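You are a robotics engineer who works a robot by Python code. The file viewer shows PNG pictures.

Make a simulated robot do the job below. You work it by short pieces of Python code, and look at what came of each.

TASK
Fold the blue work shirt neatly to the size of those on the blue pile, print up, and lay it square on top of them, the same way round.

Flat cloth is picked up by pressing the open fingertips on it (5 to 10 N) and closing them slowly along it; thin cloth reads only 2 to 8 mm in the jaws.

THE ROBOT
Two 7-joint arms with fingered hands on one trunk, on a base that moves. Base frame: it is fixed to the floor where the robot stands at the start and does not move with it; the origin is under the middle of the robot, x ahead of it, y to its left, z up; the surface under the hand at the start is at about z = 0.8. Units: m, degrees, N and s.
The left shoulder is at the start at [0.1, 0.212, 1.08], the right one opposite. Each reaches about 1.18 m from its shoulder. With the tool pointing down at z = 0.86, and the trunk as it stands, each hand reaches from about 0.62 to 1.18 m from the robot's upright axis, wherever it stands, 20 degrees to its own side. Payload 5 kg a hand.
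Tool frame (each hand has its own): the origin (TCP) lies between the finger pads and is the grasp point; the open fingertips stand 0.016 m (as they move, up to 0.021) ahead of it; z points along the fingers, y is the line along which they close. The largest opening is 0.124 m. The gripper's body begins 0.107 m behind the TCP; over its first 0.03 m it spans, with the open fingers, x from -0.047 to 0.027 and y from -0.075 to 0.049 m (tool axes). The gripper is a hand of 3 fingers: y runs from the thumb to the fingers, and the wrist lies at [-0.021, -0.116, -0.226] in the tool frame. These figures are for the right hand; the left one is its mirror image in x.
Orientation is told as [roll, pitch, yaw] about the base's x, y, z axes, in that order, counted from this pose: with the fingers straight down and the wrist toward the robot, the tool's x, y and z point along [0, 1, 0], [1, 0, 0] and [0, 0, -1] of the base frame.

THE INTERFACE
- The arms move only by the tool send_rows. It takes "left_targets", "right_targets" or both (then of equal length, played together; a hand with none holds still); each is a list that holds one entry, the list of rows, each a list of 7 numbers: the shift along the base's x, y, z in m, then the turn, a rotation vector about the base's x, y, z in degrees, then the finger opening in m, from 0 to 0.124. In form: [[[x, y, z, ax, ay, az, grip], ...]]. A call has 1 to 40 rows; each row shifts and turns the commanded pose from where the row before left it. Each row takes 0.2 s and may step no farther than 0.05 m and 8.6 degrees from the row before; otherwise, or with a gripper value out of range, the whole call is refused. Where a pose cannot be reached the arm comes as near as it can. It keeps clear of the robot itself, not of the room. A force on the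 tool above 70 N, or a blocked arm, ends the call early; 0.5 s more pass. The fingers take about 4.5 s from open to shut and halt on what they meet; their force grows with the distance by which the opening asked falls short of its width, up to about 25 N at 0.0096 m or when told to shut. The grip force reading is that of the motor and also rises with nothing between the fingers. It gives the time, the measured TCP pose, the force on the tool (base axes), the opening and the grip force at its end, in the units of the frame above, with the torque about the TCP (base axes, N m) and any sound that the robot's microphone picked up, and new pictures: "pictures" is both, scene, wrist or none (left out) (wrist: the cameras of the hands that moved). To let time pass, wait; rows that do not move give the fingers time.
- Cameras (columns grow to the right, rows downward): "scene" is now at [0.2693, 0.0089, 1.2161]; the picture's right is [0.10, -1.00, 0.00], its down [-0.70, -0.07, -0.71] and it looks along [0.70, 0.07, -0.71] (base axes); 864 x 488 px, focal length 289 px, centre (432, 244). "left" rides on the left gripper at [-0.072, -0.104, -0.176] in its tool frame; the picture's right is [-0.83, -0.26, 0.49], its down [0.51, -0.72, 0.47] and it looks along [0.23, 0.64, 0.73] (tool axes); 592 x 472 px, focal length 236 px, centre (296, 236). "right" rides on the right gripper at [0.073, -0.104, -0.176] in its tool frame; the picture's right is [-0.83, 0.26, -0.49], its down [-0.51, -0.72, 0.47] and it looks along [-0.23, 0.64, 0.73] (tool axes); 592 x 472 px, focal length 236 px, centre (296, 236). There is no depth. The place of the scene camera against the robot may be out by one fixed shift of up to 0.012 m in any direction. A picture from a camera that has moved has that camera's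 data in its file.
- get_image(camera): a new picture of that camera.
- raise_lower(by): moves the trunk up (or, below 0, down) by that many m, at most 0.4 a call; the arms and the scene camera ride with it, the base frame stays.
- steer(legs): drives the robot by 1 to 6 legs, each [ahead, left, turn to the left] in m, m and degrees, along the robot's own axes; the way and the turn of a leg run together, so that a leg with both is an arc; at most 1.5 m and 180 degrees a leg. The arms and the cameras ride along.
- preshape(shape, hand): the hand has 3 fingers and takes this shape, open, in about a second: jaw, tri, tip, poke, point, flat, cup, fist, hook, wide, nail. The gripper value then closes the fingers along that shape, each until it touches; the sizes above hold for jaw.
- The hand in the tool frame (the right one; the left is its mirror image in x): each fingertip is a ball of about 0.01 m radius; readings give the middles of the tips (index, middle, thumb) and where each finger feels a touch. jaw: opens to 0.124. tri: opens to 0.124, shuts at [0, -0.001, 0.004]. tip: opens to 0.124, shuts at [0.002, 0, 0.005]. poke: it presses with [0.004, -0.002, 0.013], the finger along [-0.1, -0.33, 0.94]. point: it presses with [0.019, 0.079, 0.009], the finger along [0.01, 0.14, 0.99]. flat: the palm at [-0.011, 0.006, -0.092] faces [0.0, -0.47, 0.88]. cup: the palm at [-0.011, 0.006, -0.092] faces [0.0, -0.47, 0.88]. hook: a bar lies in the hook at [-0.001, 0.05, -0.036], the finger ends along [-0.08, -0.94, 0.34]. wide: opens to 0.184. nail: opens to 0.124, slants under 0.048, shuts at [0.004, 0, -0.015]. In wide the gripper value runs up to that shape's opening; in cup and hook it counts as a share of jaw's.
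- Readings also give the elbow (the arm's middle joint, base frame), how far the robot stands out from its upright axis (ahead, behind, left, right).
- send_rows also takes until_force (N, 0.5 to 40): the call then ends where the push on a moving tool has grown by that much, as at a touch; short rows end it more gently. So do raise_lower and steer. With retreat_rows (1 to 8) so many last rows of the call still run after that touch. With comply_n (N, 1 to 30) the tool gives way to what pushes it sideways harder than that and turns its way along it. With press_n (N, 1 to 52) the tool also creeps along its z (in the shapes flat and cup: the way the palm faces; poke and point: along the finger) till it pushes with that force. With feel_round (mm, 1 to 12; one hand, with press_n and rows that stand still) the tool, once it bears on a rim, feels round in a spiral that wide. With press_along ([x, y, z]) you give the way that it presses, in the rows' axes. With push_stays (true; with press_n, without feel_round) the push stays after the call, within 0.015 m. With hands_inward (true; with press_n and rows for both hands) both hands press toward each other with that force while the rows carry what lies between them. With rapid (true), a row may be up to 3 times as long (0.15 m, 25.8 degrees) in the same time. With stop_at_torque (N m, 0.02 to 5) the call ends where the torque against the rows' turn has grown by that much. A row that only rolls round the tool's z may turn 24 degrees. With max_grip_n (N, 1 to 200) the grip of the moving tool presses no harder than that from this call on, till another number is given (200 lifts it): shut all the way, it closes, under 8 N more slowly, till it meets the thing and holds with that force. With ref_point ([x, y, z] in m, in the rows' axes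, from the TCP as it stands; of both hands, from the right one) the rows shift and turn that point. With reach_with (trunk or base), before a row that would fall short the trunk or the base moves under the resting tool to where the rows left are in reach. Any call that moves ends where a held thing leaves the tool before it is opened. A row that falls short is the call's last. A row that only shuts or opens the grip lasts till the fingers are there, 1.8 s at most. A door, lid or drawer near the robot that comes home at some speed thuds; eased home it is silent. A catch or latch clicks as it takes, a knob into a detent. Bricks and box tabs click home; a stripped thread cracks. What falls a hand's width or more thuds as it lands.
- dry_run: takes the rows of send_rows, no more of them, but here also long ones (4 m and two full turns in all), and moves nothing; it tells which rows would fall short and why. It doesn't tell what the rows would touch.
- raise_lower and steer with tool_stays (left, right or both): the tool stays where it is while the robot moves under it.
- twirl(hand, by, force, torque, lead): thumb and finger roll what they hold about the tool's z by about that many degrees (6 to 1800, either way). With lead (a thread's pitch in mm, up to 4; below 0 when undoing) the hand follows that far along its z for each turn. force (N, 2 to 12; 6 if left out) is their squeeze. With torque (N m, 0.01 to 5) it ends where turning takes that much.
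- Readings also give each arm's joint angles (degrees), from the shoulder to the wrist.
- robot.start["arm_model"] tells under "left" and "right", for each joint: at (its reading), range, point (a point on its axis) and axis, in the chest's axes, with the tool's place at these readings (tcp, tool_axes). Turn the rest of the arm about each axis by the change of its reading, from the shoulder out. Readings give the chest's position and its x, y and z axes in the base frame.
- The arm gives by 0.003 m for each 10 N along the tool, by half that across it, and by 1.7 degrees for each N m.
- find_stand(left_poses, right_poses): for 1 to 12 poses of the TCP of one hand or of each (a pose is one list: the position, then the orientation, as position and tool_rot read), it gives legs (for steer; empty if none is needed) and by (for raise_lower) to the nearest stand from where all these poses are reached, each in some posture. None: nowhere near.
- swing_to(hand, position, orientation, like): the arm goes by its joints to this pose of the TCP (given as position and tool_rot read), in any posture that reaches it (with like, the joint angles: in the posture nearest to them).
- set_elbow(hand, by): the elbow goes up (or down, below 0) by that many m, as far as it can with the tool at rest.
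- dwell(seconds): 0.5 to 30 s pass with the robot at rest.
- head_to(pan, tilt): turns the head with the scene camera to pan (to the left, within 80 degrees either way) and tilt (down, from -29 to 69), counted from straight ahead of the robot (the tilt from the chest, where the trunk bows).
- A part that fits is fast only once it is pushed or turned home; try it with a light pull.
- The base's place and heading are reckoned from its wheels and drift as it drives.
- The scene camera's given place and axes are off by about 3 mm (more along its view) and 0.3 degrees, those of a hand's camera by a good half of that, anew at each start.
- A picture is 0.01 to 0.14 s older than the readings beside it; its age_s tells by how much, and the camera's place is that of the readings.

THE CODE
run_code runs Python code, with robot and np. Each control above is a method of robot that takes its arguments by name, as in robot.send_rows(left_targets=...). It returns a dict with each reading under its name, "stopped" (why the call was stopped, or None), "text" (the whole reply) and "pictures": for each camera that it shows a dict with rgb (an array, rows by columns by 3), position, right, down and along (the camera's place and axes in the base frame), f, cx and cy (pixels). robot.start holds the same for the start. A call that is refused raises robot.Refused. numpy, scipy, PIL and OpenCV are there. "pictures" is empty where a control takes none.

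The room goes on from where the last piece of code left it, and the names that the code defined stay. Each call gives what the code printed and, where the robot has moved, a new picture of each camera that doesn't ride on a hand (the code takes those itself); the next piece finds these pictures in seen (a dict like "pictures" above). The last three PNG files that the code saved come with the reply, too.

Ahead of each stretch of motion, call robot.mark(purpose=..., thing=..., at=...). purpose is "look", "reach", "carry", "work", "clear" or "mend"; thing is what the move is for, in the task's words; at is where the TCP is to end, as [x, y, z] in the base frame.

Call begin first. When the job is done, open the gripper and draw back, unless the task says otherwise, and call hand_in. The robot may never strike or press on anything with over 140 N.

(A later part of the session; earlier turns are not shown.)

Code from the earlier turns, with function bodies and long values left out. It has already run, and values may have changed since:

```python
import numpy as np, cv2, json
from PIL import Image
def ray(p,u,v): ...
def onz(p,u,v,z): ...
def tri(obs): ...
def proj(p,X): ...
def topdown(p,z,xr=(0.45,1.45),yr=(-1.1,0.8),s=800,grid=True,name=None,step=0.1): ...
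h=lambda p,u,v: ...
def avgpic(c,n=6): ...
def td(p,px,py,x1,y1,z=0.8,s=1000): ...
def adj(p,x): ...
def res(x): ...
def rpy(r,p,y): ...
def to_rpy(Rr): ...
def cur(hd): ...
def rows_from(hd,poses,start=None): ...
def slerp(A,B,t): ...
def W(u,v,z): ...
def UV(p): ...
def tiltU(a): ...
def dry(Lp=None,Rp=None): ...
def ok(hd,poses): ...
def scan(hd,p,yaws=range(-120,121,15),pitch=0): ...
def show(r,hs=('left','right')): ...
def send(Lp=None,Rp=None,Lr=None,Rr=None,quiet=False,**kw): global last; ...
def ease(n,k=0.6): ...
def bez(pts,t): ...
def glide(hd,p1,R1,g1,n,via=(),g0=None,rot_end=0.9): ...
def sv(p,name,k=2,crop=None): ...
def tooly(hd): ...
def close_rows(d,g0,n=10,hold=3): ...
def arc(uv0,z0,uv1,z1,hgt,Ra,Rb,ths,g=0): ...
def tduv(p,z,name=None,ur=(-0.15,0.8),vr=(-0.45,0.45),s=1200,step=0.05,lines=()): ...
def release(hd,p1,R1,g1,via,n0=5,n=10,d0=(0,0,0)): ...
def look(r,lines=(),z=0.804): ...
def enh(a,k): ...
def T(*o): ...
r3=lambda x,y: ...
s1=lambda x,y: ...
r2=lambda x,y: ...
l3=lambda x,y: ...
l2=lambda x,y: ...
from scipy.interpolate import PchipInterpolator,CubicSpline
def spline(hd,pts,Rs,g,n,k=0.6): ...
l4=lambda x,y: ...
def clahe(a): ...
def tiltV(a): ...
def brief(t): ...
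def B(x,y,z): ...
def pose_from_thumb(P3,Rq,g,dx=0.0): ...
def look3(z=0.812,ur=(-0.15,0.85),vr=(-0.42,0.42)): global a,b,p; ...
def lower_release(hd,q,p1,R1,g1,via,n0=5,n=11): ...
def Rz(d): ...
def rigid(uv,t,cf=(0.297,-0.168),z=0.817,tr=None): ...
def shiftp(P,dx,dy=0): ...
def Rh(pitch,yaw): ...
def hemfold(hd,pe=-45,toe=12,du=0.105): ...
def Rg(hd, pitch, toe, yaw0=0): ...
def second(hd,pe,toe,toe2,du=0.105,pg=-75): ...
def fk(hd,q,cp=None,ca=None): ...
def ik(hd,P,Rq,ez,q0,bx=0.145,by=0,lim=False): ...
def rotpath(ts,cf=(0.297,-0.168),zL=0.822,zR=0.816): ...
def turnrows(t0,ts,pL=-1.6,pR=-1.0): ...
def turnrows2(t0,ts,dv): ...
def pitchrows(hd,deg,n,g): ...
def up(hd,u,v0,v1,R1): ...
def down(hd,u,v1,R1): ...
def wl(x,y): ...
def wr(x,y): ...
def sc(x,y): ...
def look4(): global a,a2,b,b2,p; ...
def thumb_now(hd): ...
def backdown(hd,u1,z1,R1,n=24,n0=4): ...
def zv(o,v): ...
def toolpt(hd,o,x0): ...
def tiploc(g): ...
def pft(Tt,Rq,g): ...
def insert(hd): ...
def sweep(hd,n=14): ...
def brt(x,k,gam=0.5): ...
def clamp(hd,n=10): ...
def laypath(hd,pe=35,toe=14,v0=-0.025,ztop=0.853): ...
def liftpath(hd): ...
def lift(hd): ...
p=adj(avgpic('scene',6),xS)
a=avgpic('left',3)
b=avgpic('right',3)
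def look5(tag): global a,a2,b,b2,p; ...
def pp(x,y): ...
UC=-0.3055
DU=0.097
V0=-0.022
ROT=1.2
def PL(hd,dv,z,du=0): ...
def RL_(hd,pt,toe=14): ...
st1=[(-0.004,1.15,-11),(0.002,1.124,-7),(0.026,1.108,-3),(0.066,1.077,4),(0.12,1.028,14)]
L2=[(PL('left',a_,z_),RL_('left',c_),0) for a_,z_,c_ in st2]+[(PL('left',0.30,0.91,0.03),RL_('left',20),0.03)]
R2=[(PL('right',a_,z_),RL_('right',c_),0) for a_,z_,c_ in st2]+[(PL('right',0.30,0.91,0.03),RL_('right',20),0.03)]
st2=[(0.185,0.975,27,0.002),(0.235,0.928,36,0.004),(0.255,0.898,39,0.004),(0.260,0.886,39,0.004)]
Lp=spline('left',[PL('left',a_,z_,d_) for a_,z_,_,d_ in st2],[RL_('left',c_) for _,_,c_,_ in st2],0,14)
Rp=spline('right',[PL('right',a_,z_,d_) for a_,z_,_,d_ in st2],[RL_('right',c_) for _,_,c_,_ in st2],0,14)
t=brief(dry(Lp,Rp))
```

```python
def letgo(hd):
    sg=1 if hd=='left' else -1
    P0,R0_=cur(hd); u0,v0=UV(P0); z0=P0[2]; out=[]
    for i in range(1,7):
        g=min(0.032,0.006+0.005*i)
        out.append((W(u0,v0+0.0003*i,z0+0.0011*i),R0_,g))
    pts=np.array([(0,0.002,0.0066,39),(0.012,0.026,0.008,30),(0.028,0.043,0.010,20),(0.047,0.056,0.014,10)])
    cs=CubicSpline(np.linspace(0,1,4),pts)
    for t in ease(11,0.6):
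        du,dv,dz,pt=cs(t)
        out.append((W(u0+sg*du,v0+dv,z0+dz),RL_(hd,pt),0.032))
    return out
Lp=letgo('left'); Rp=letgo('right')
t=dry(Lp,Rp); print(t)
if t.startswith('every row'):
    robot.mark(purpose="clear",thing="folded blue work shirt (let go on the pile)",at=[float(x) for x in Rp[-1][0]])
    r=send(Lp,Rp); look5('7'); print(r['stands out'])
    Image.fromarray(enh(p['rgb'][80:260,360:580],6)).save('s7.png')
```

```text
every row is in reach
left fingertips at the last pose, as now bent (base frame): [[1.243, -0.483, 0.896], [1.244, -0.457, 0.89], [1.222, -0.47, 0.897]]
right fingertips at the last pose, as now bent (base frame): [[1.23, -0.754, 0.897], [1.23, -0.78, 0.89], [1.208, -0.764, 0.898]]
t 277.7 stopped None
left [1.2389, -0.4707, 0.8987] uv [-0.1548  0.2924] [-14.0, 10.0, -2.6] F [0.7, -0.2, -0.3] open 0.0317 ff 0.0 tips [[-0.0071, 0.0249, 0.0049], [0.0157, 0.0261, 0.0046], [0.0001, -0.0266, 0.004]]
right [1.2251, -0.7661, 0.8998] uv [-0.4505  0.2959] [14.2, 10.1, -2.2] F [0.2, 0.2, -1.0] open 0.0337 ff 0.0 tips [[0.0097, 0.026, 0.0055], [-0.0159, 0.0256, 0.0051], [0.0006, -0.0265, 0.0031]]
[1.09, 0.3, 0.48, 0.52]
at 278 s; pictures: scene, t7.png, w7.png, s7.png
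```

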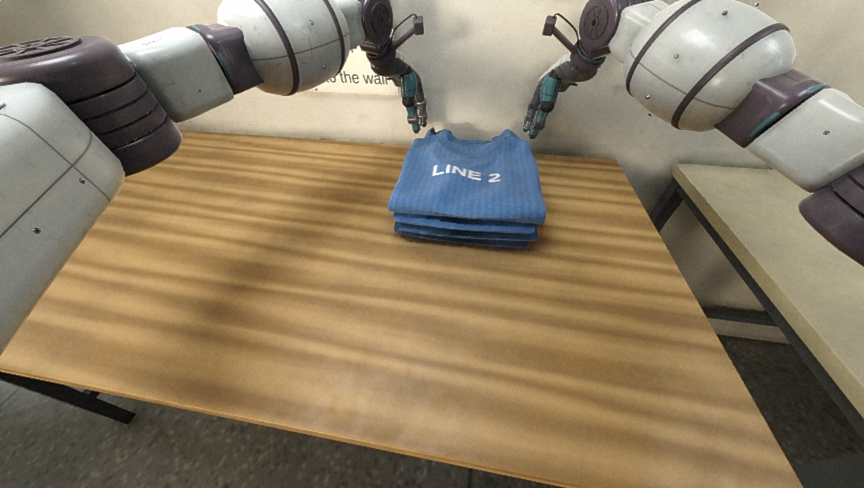

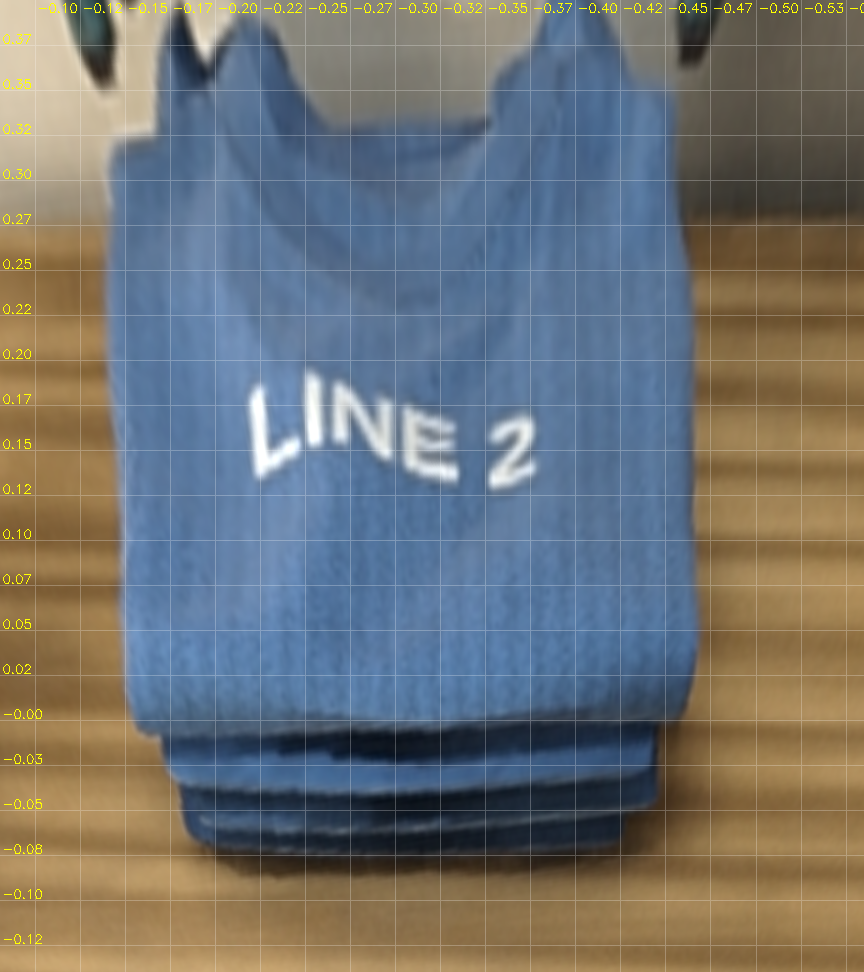

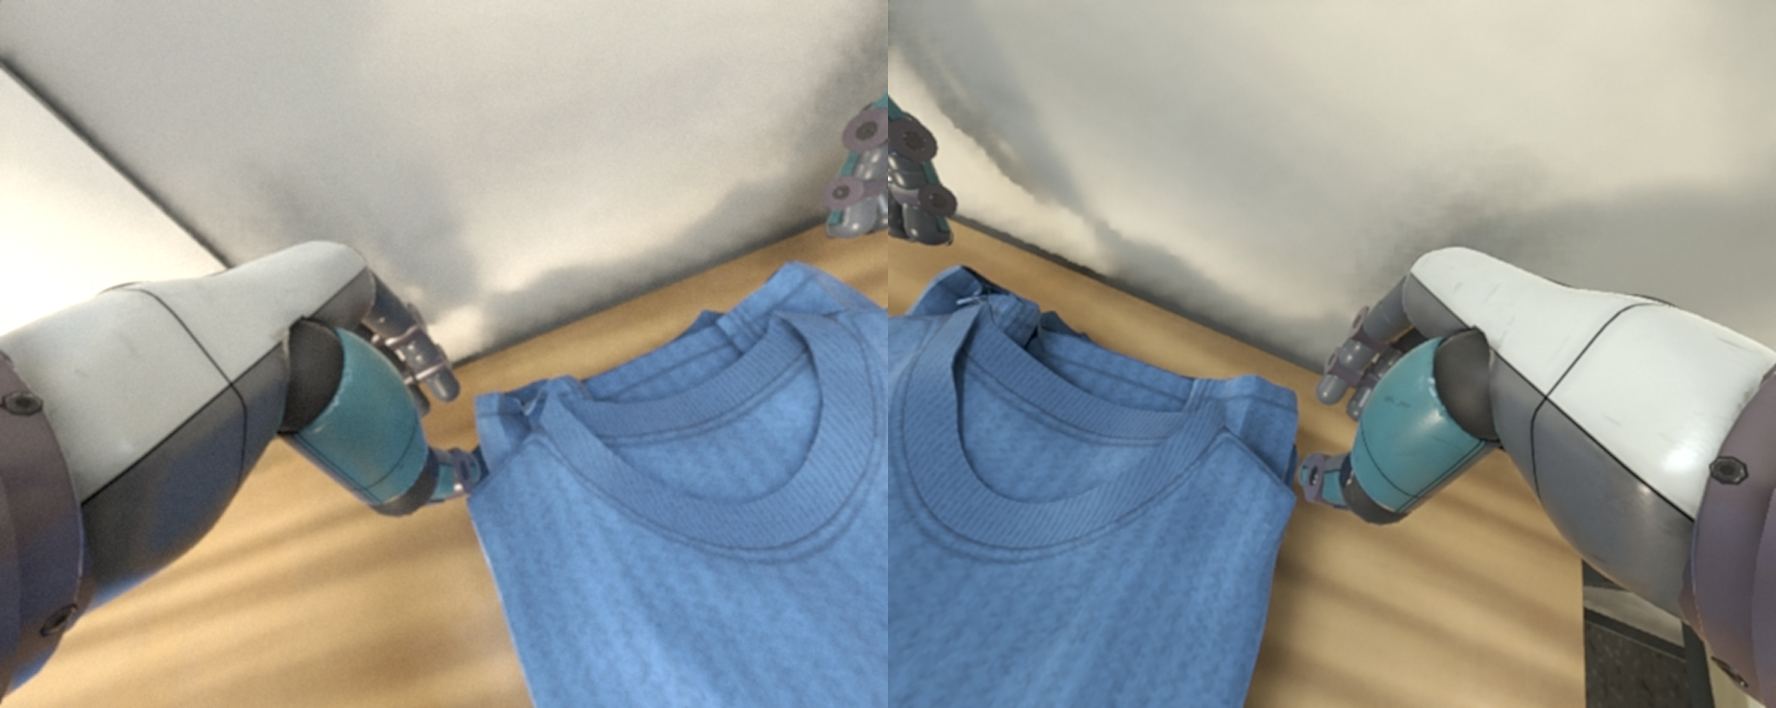

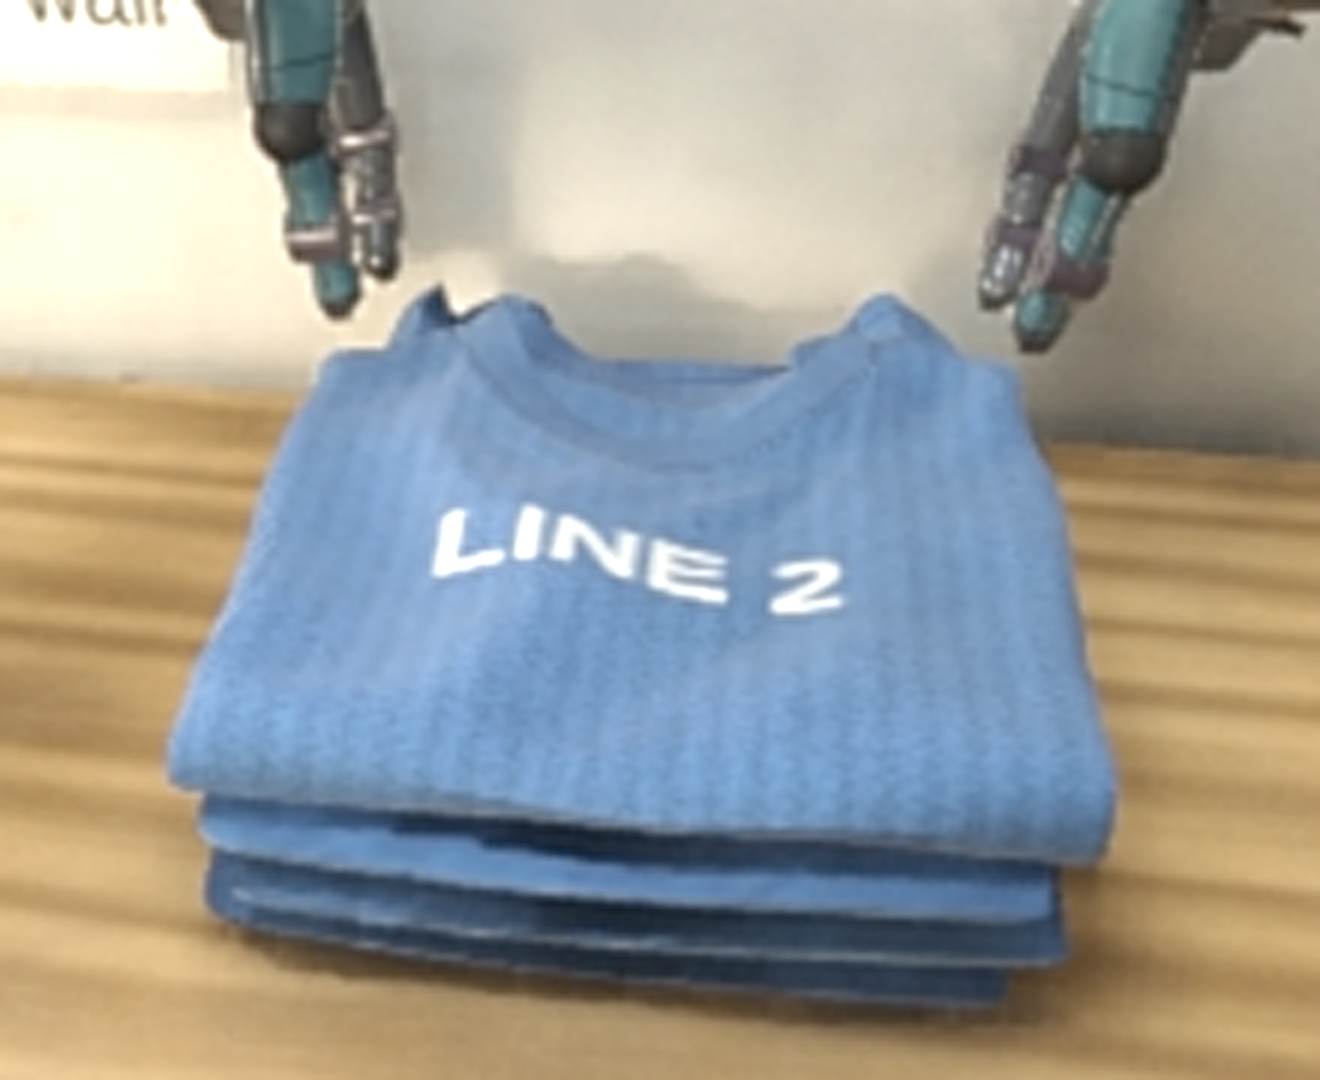

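```python
def s7(x,y): return (p,360+x/6,80+y/6)
print('hem corner L',T(wl(477,396),wr(962,266),s7(441,287)))
print('hem corner R',T(wl(795,262),wr(1258,377),s7(888,293)))
print('collar tip L',T(wl(548,395),wr(985,303),s7(497,305)))
print('collar seam L',T(wl(541,431),s7(458,332)))
print('collar tip R',T(wl(775,313),wr(1222,400)))
print('collar seam R',T(wl(836,320),wr(1224,429),s7(868,342)))
print('shoulder L',T(wl(467,500),s7(325,358)))
print('shoulder R',T(wr(1295,495),s7(1020,372)))
print('hem mid',T(wl(650,357),wr(1125,355),s7(680,361)))
print('neck front',T(wl(755,548),wr(1020,548),s7(665,470)))
print('pile collar R',T(wl(705,310),),) if False else None
print('pile collar tips',UV(onz(*wl(705,310),0.853)).round(3),UV(onz(*wr(1052,311),0.853)).round(3))
Image.fromarray(np.hstack([enh(a['rgb'][150:400,280:592],2.8),enh(b['rgb'][150:400,0:312],2.8)])).save('z7.png')
```

```text
hem corner L (array([-0.189,  0.31 ]), np.float64(0.883), [0.0079, 0.0043, 0.0069])
hem corner R (array([-0.391,  0.313]), np.float64(0.894), [0.0009, 0.0031, 0.0026])
collar tip L (array([-0.224,  0.292]), np.float64(0.887), [0.0016, 0.0028, 0.0017])
collar seam L (array([-0.209,  0.275]), np.float64(0.883), [0.0003, 0.0003])
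collar tip R (array([-0.377,  0.295]), np.float64(0.872), [0.0002, 0.0002])
collar seam R (array([-0.385,  0.274]), np.float64(0.889), [0.0013, 0.0043, 0.0042])
shoulder L (array([-0.154,  0.254]), np.float64(0.878), [0.0007, 0.0007])
shoulder R (array([-0.442,  0.256]), np.float64(0.891), [0.0007, 0.0007])
hem mid (array([-0.302,  0.301]), np.float64(0.863), [0.0024, 0.0003, 0.0025])
neck front (array([-0.304,  0.187]), np.float64(0.86), [0.0155, 0.0142, 0.0122])
pile collar tips [-0.357  0.321] [-0.235  0.313]
at 278 s; pictures: z7.png
```

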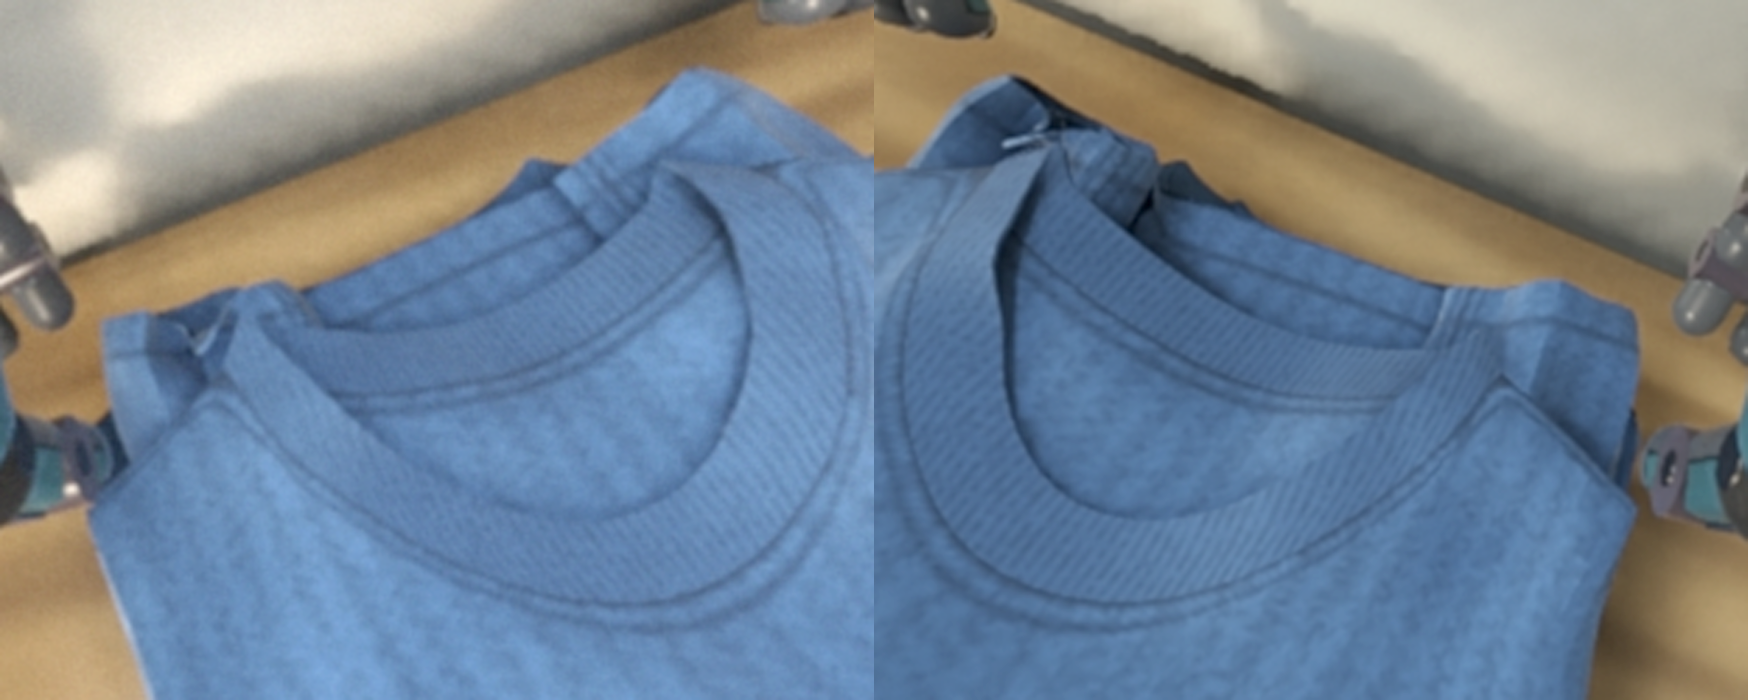

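```python
def away(hd):
    sg=1 if hd=='left' else -1
    P0,R0_=cur(hd); u0,v0=UV(P0)
    P1=W(-0.305+sg*0.27,-0.03,1.03)
    return glide(hd,P1,Rg(hd,-12,8,5),0.10,15,via=[W(u0+sg*0.03,v0-0.01,1.0),W(u0+sg*0.08,0.15,1.03)])
Lp=away('left'); Rp=away('right')
t=brief(dry(Lp,Rp)); print(t)
if t==['every row is in reach']:
    robot.mark(purpose="clear",thing="folded blue work shirt (hands away from the pile)",at=[float(x) for x in Rp[-1][0]])
    r=send(Lp,Rp); look5('8')
    Image.fromarray(enh(p['rgb'][90:270,350:590],6)).save('s8.png')
    print([l for l in r['text'].split('\n') if 'sound' in l or 'heard' in l])
```

```text
['every row is in reach']
t 282.0 stopped None
left [0.9236, -0.3324, 1.0311] uv [-0.0352 -0.0304] [-7.2, -12.2, -8.1] F [-1.0, -0.7, -0.1] open 0.1007 ff 0.0 tips [[-0.0085, 0.0606, 0.0042], [0.0163, 0.059, 0.0047], [0.0001, -0.061, 0.0039]]
right [0.8921, -0.8708, 1.0306] uv [-0.5745 -0.0304] [7.0, -12.1, 1.7] F [0.3, 0.4, -0.7] open 0.0983 ff 0.2 tips [[0.0082, 0.0603, 0.0058], [-0.0161, 0.0595, 0.0055], [-0.0002, -0.061, 0.0027]]
[]
at 282 s; pictures: scene, t8.png, w8.png, s8.png
```

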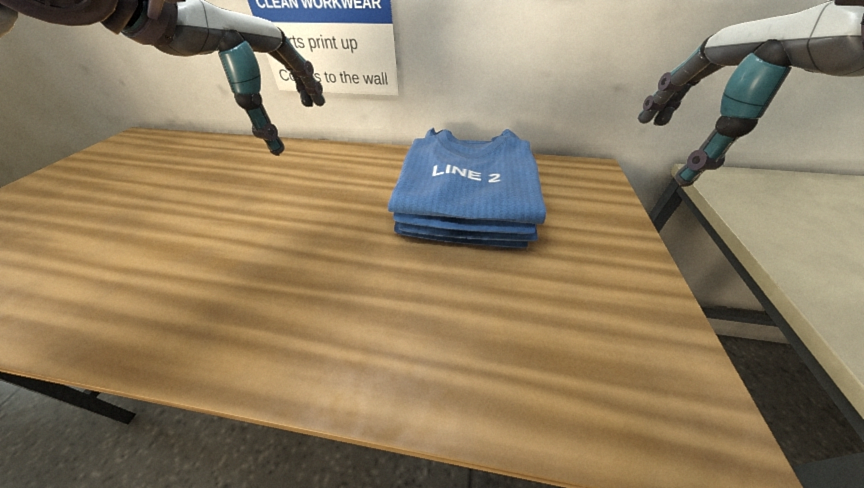

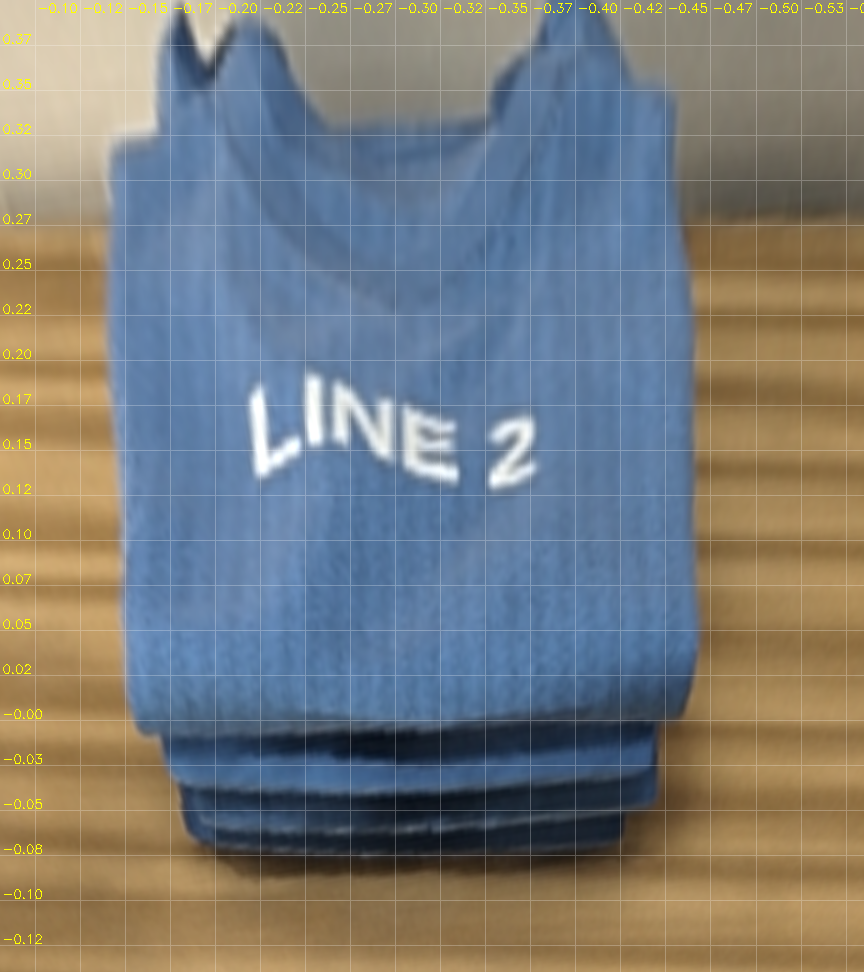

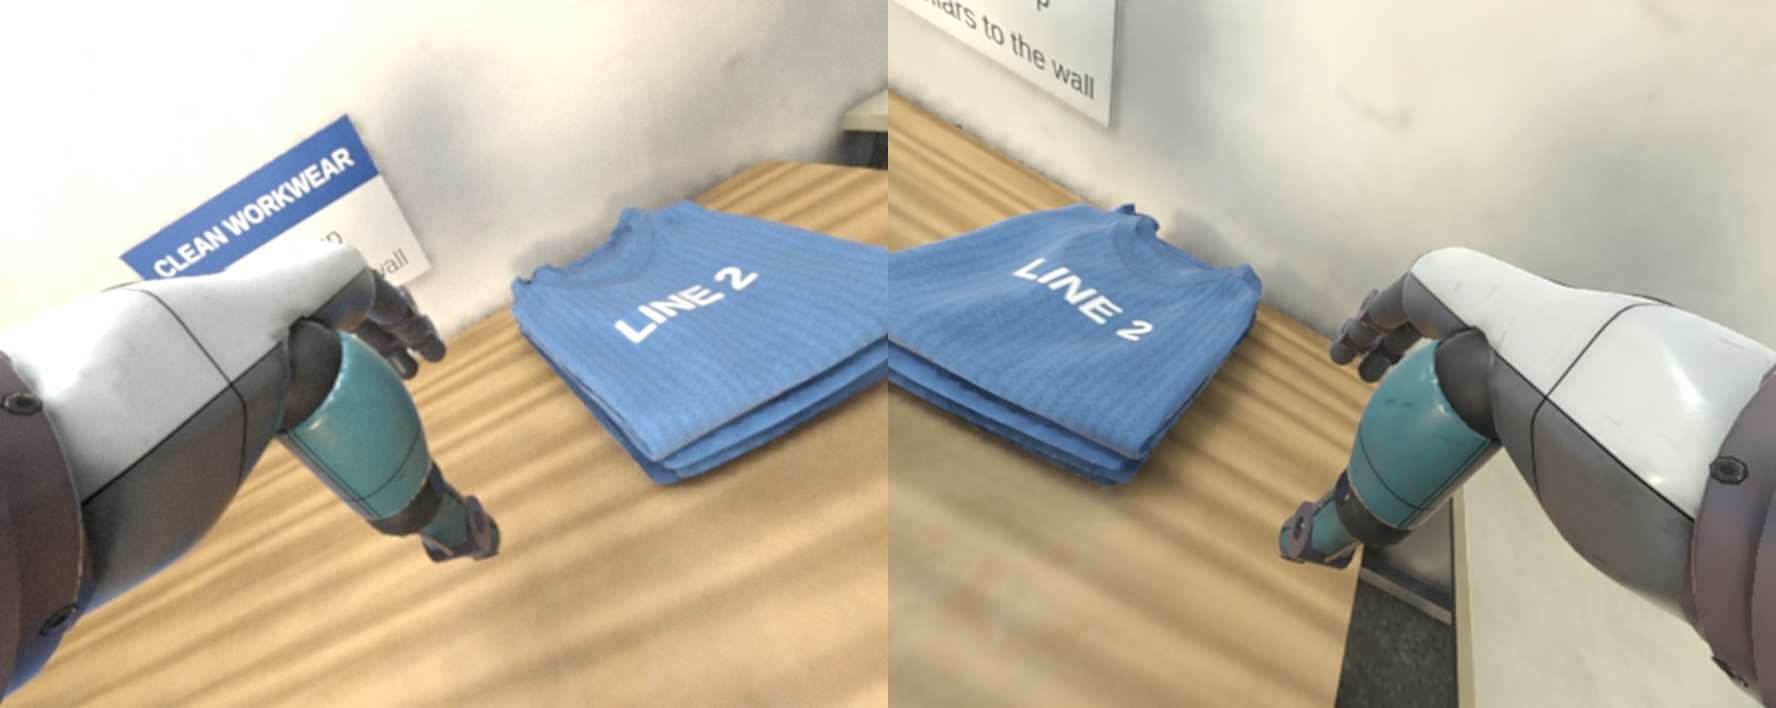

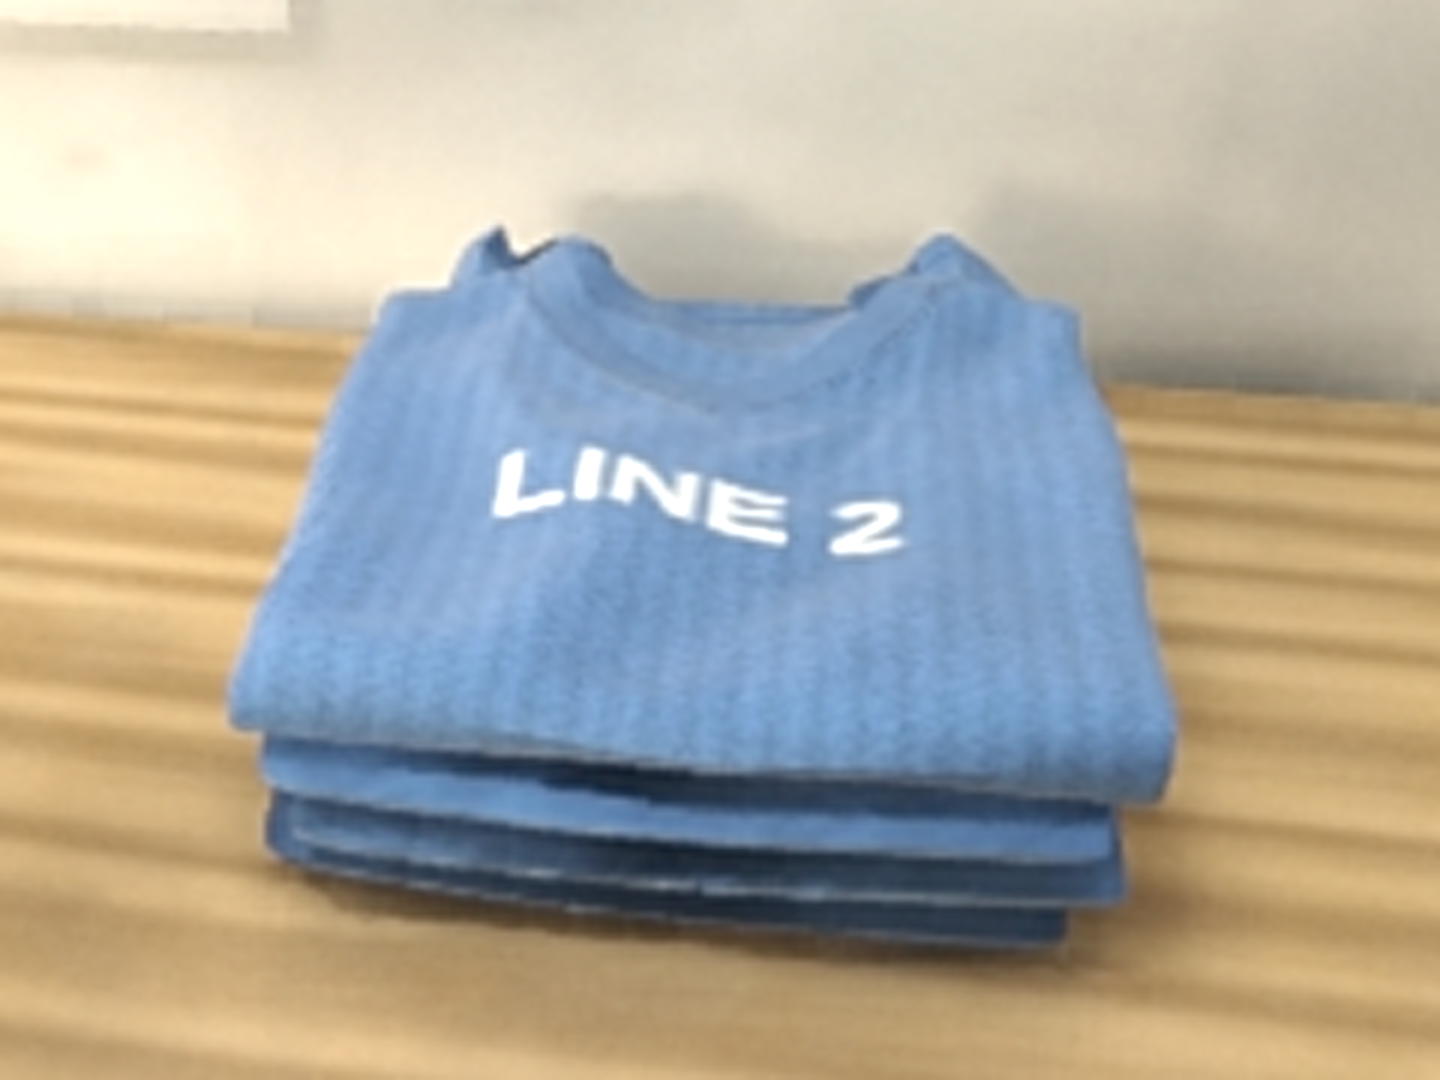

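```python
def s8(x,y): return (p,350+x/6,90+y/6)
print('packet near L',T(wl(655,457),s8(236,722)),' pile near L',T(wl(668,468),s8(272,778)))
print('packet near R',T(wr(1138,455),s8(1160,798)),' pile near R',T(wr(1128,474),s8(1105,857)))
print('text I top',T(wl(636,301),wr(1046,262),s8(590,450)))
print('text 2 bottom',T(wl(756,274),wr(1139,341),s8(902,545)))
```

```text
packet near L (array([-0.166, -0.026]), np.float64(0.868), [0.0, 0.0])  pile near L (array([-0.176, -0.028]), np.float64(0.846), [0.0015, 0.0015])
packet near R (array([-0.453, -0.018]), np.float64(0.867), [0.0006, 0.0006])  pile near R (array([-0.447, -0.02 ]), np.float64(0.839), [0.0055, 0.0055])
text I top (array([-0.258,  0.104]), np.float64(0.903), [0.0087, 0.0066, 0.0058])
text 2 bottom (array([-0.374,  0.086]), np.float64(0.88), [0.0007, 0.0028, 0.0022])
at 282 s; pictures: none, as the robot has not moved
```

Request:
hand_in()

```text
Handed in.
```

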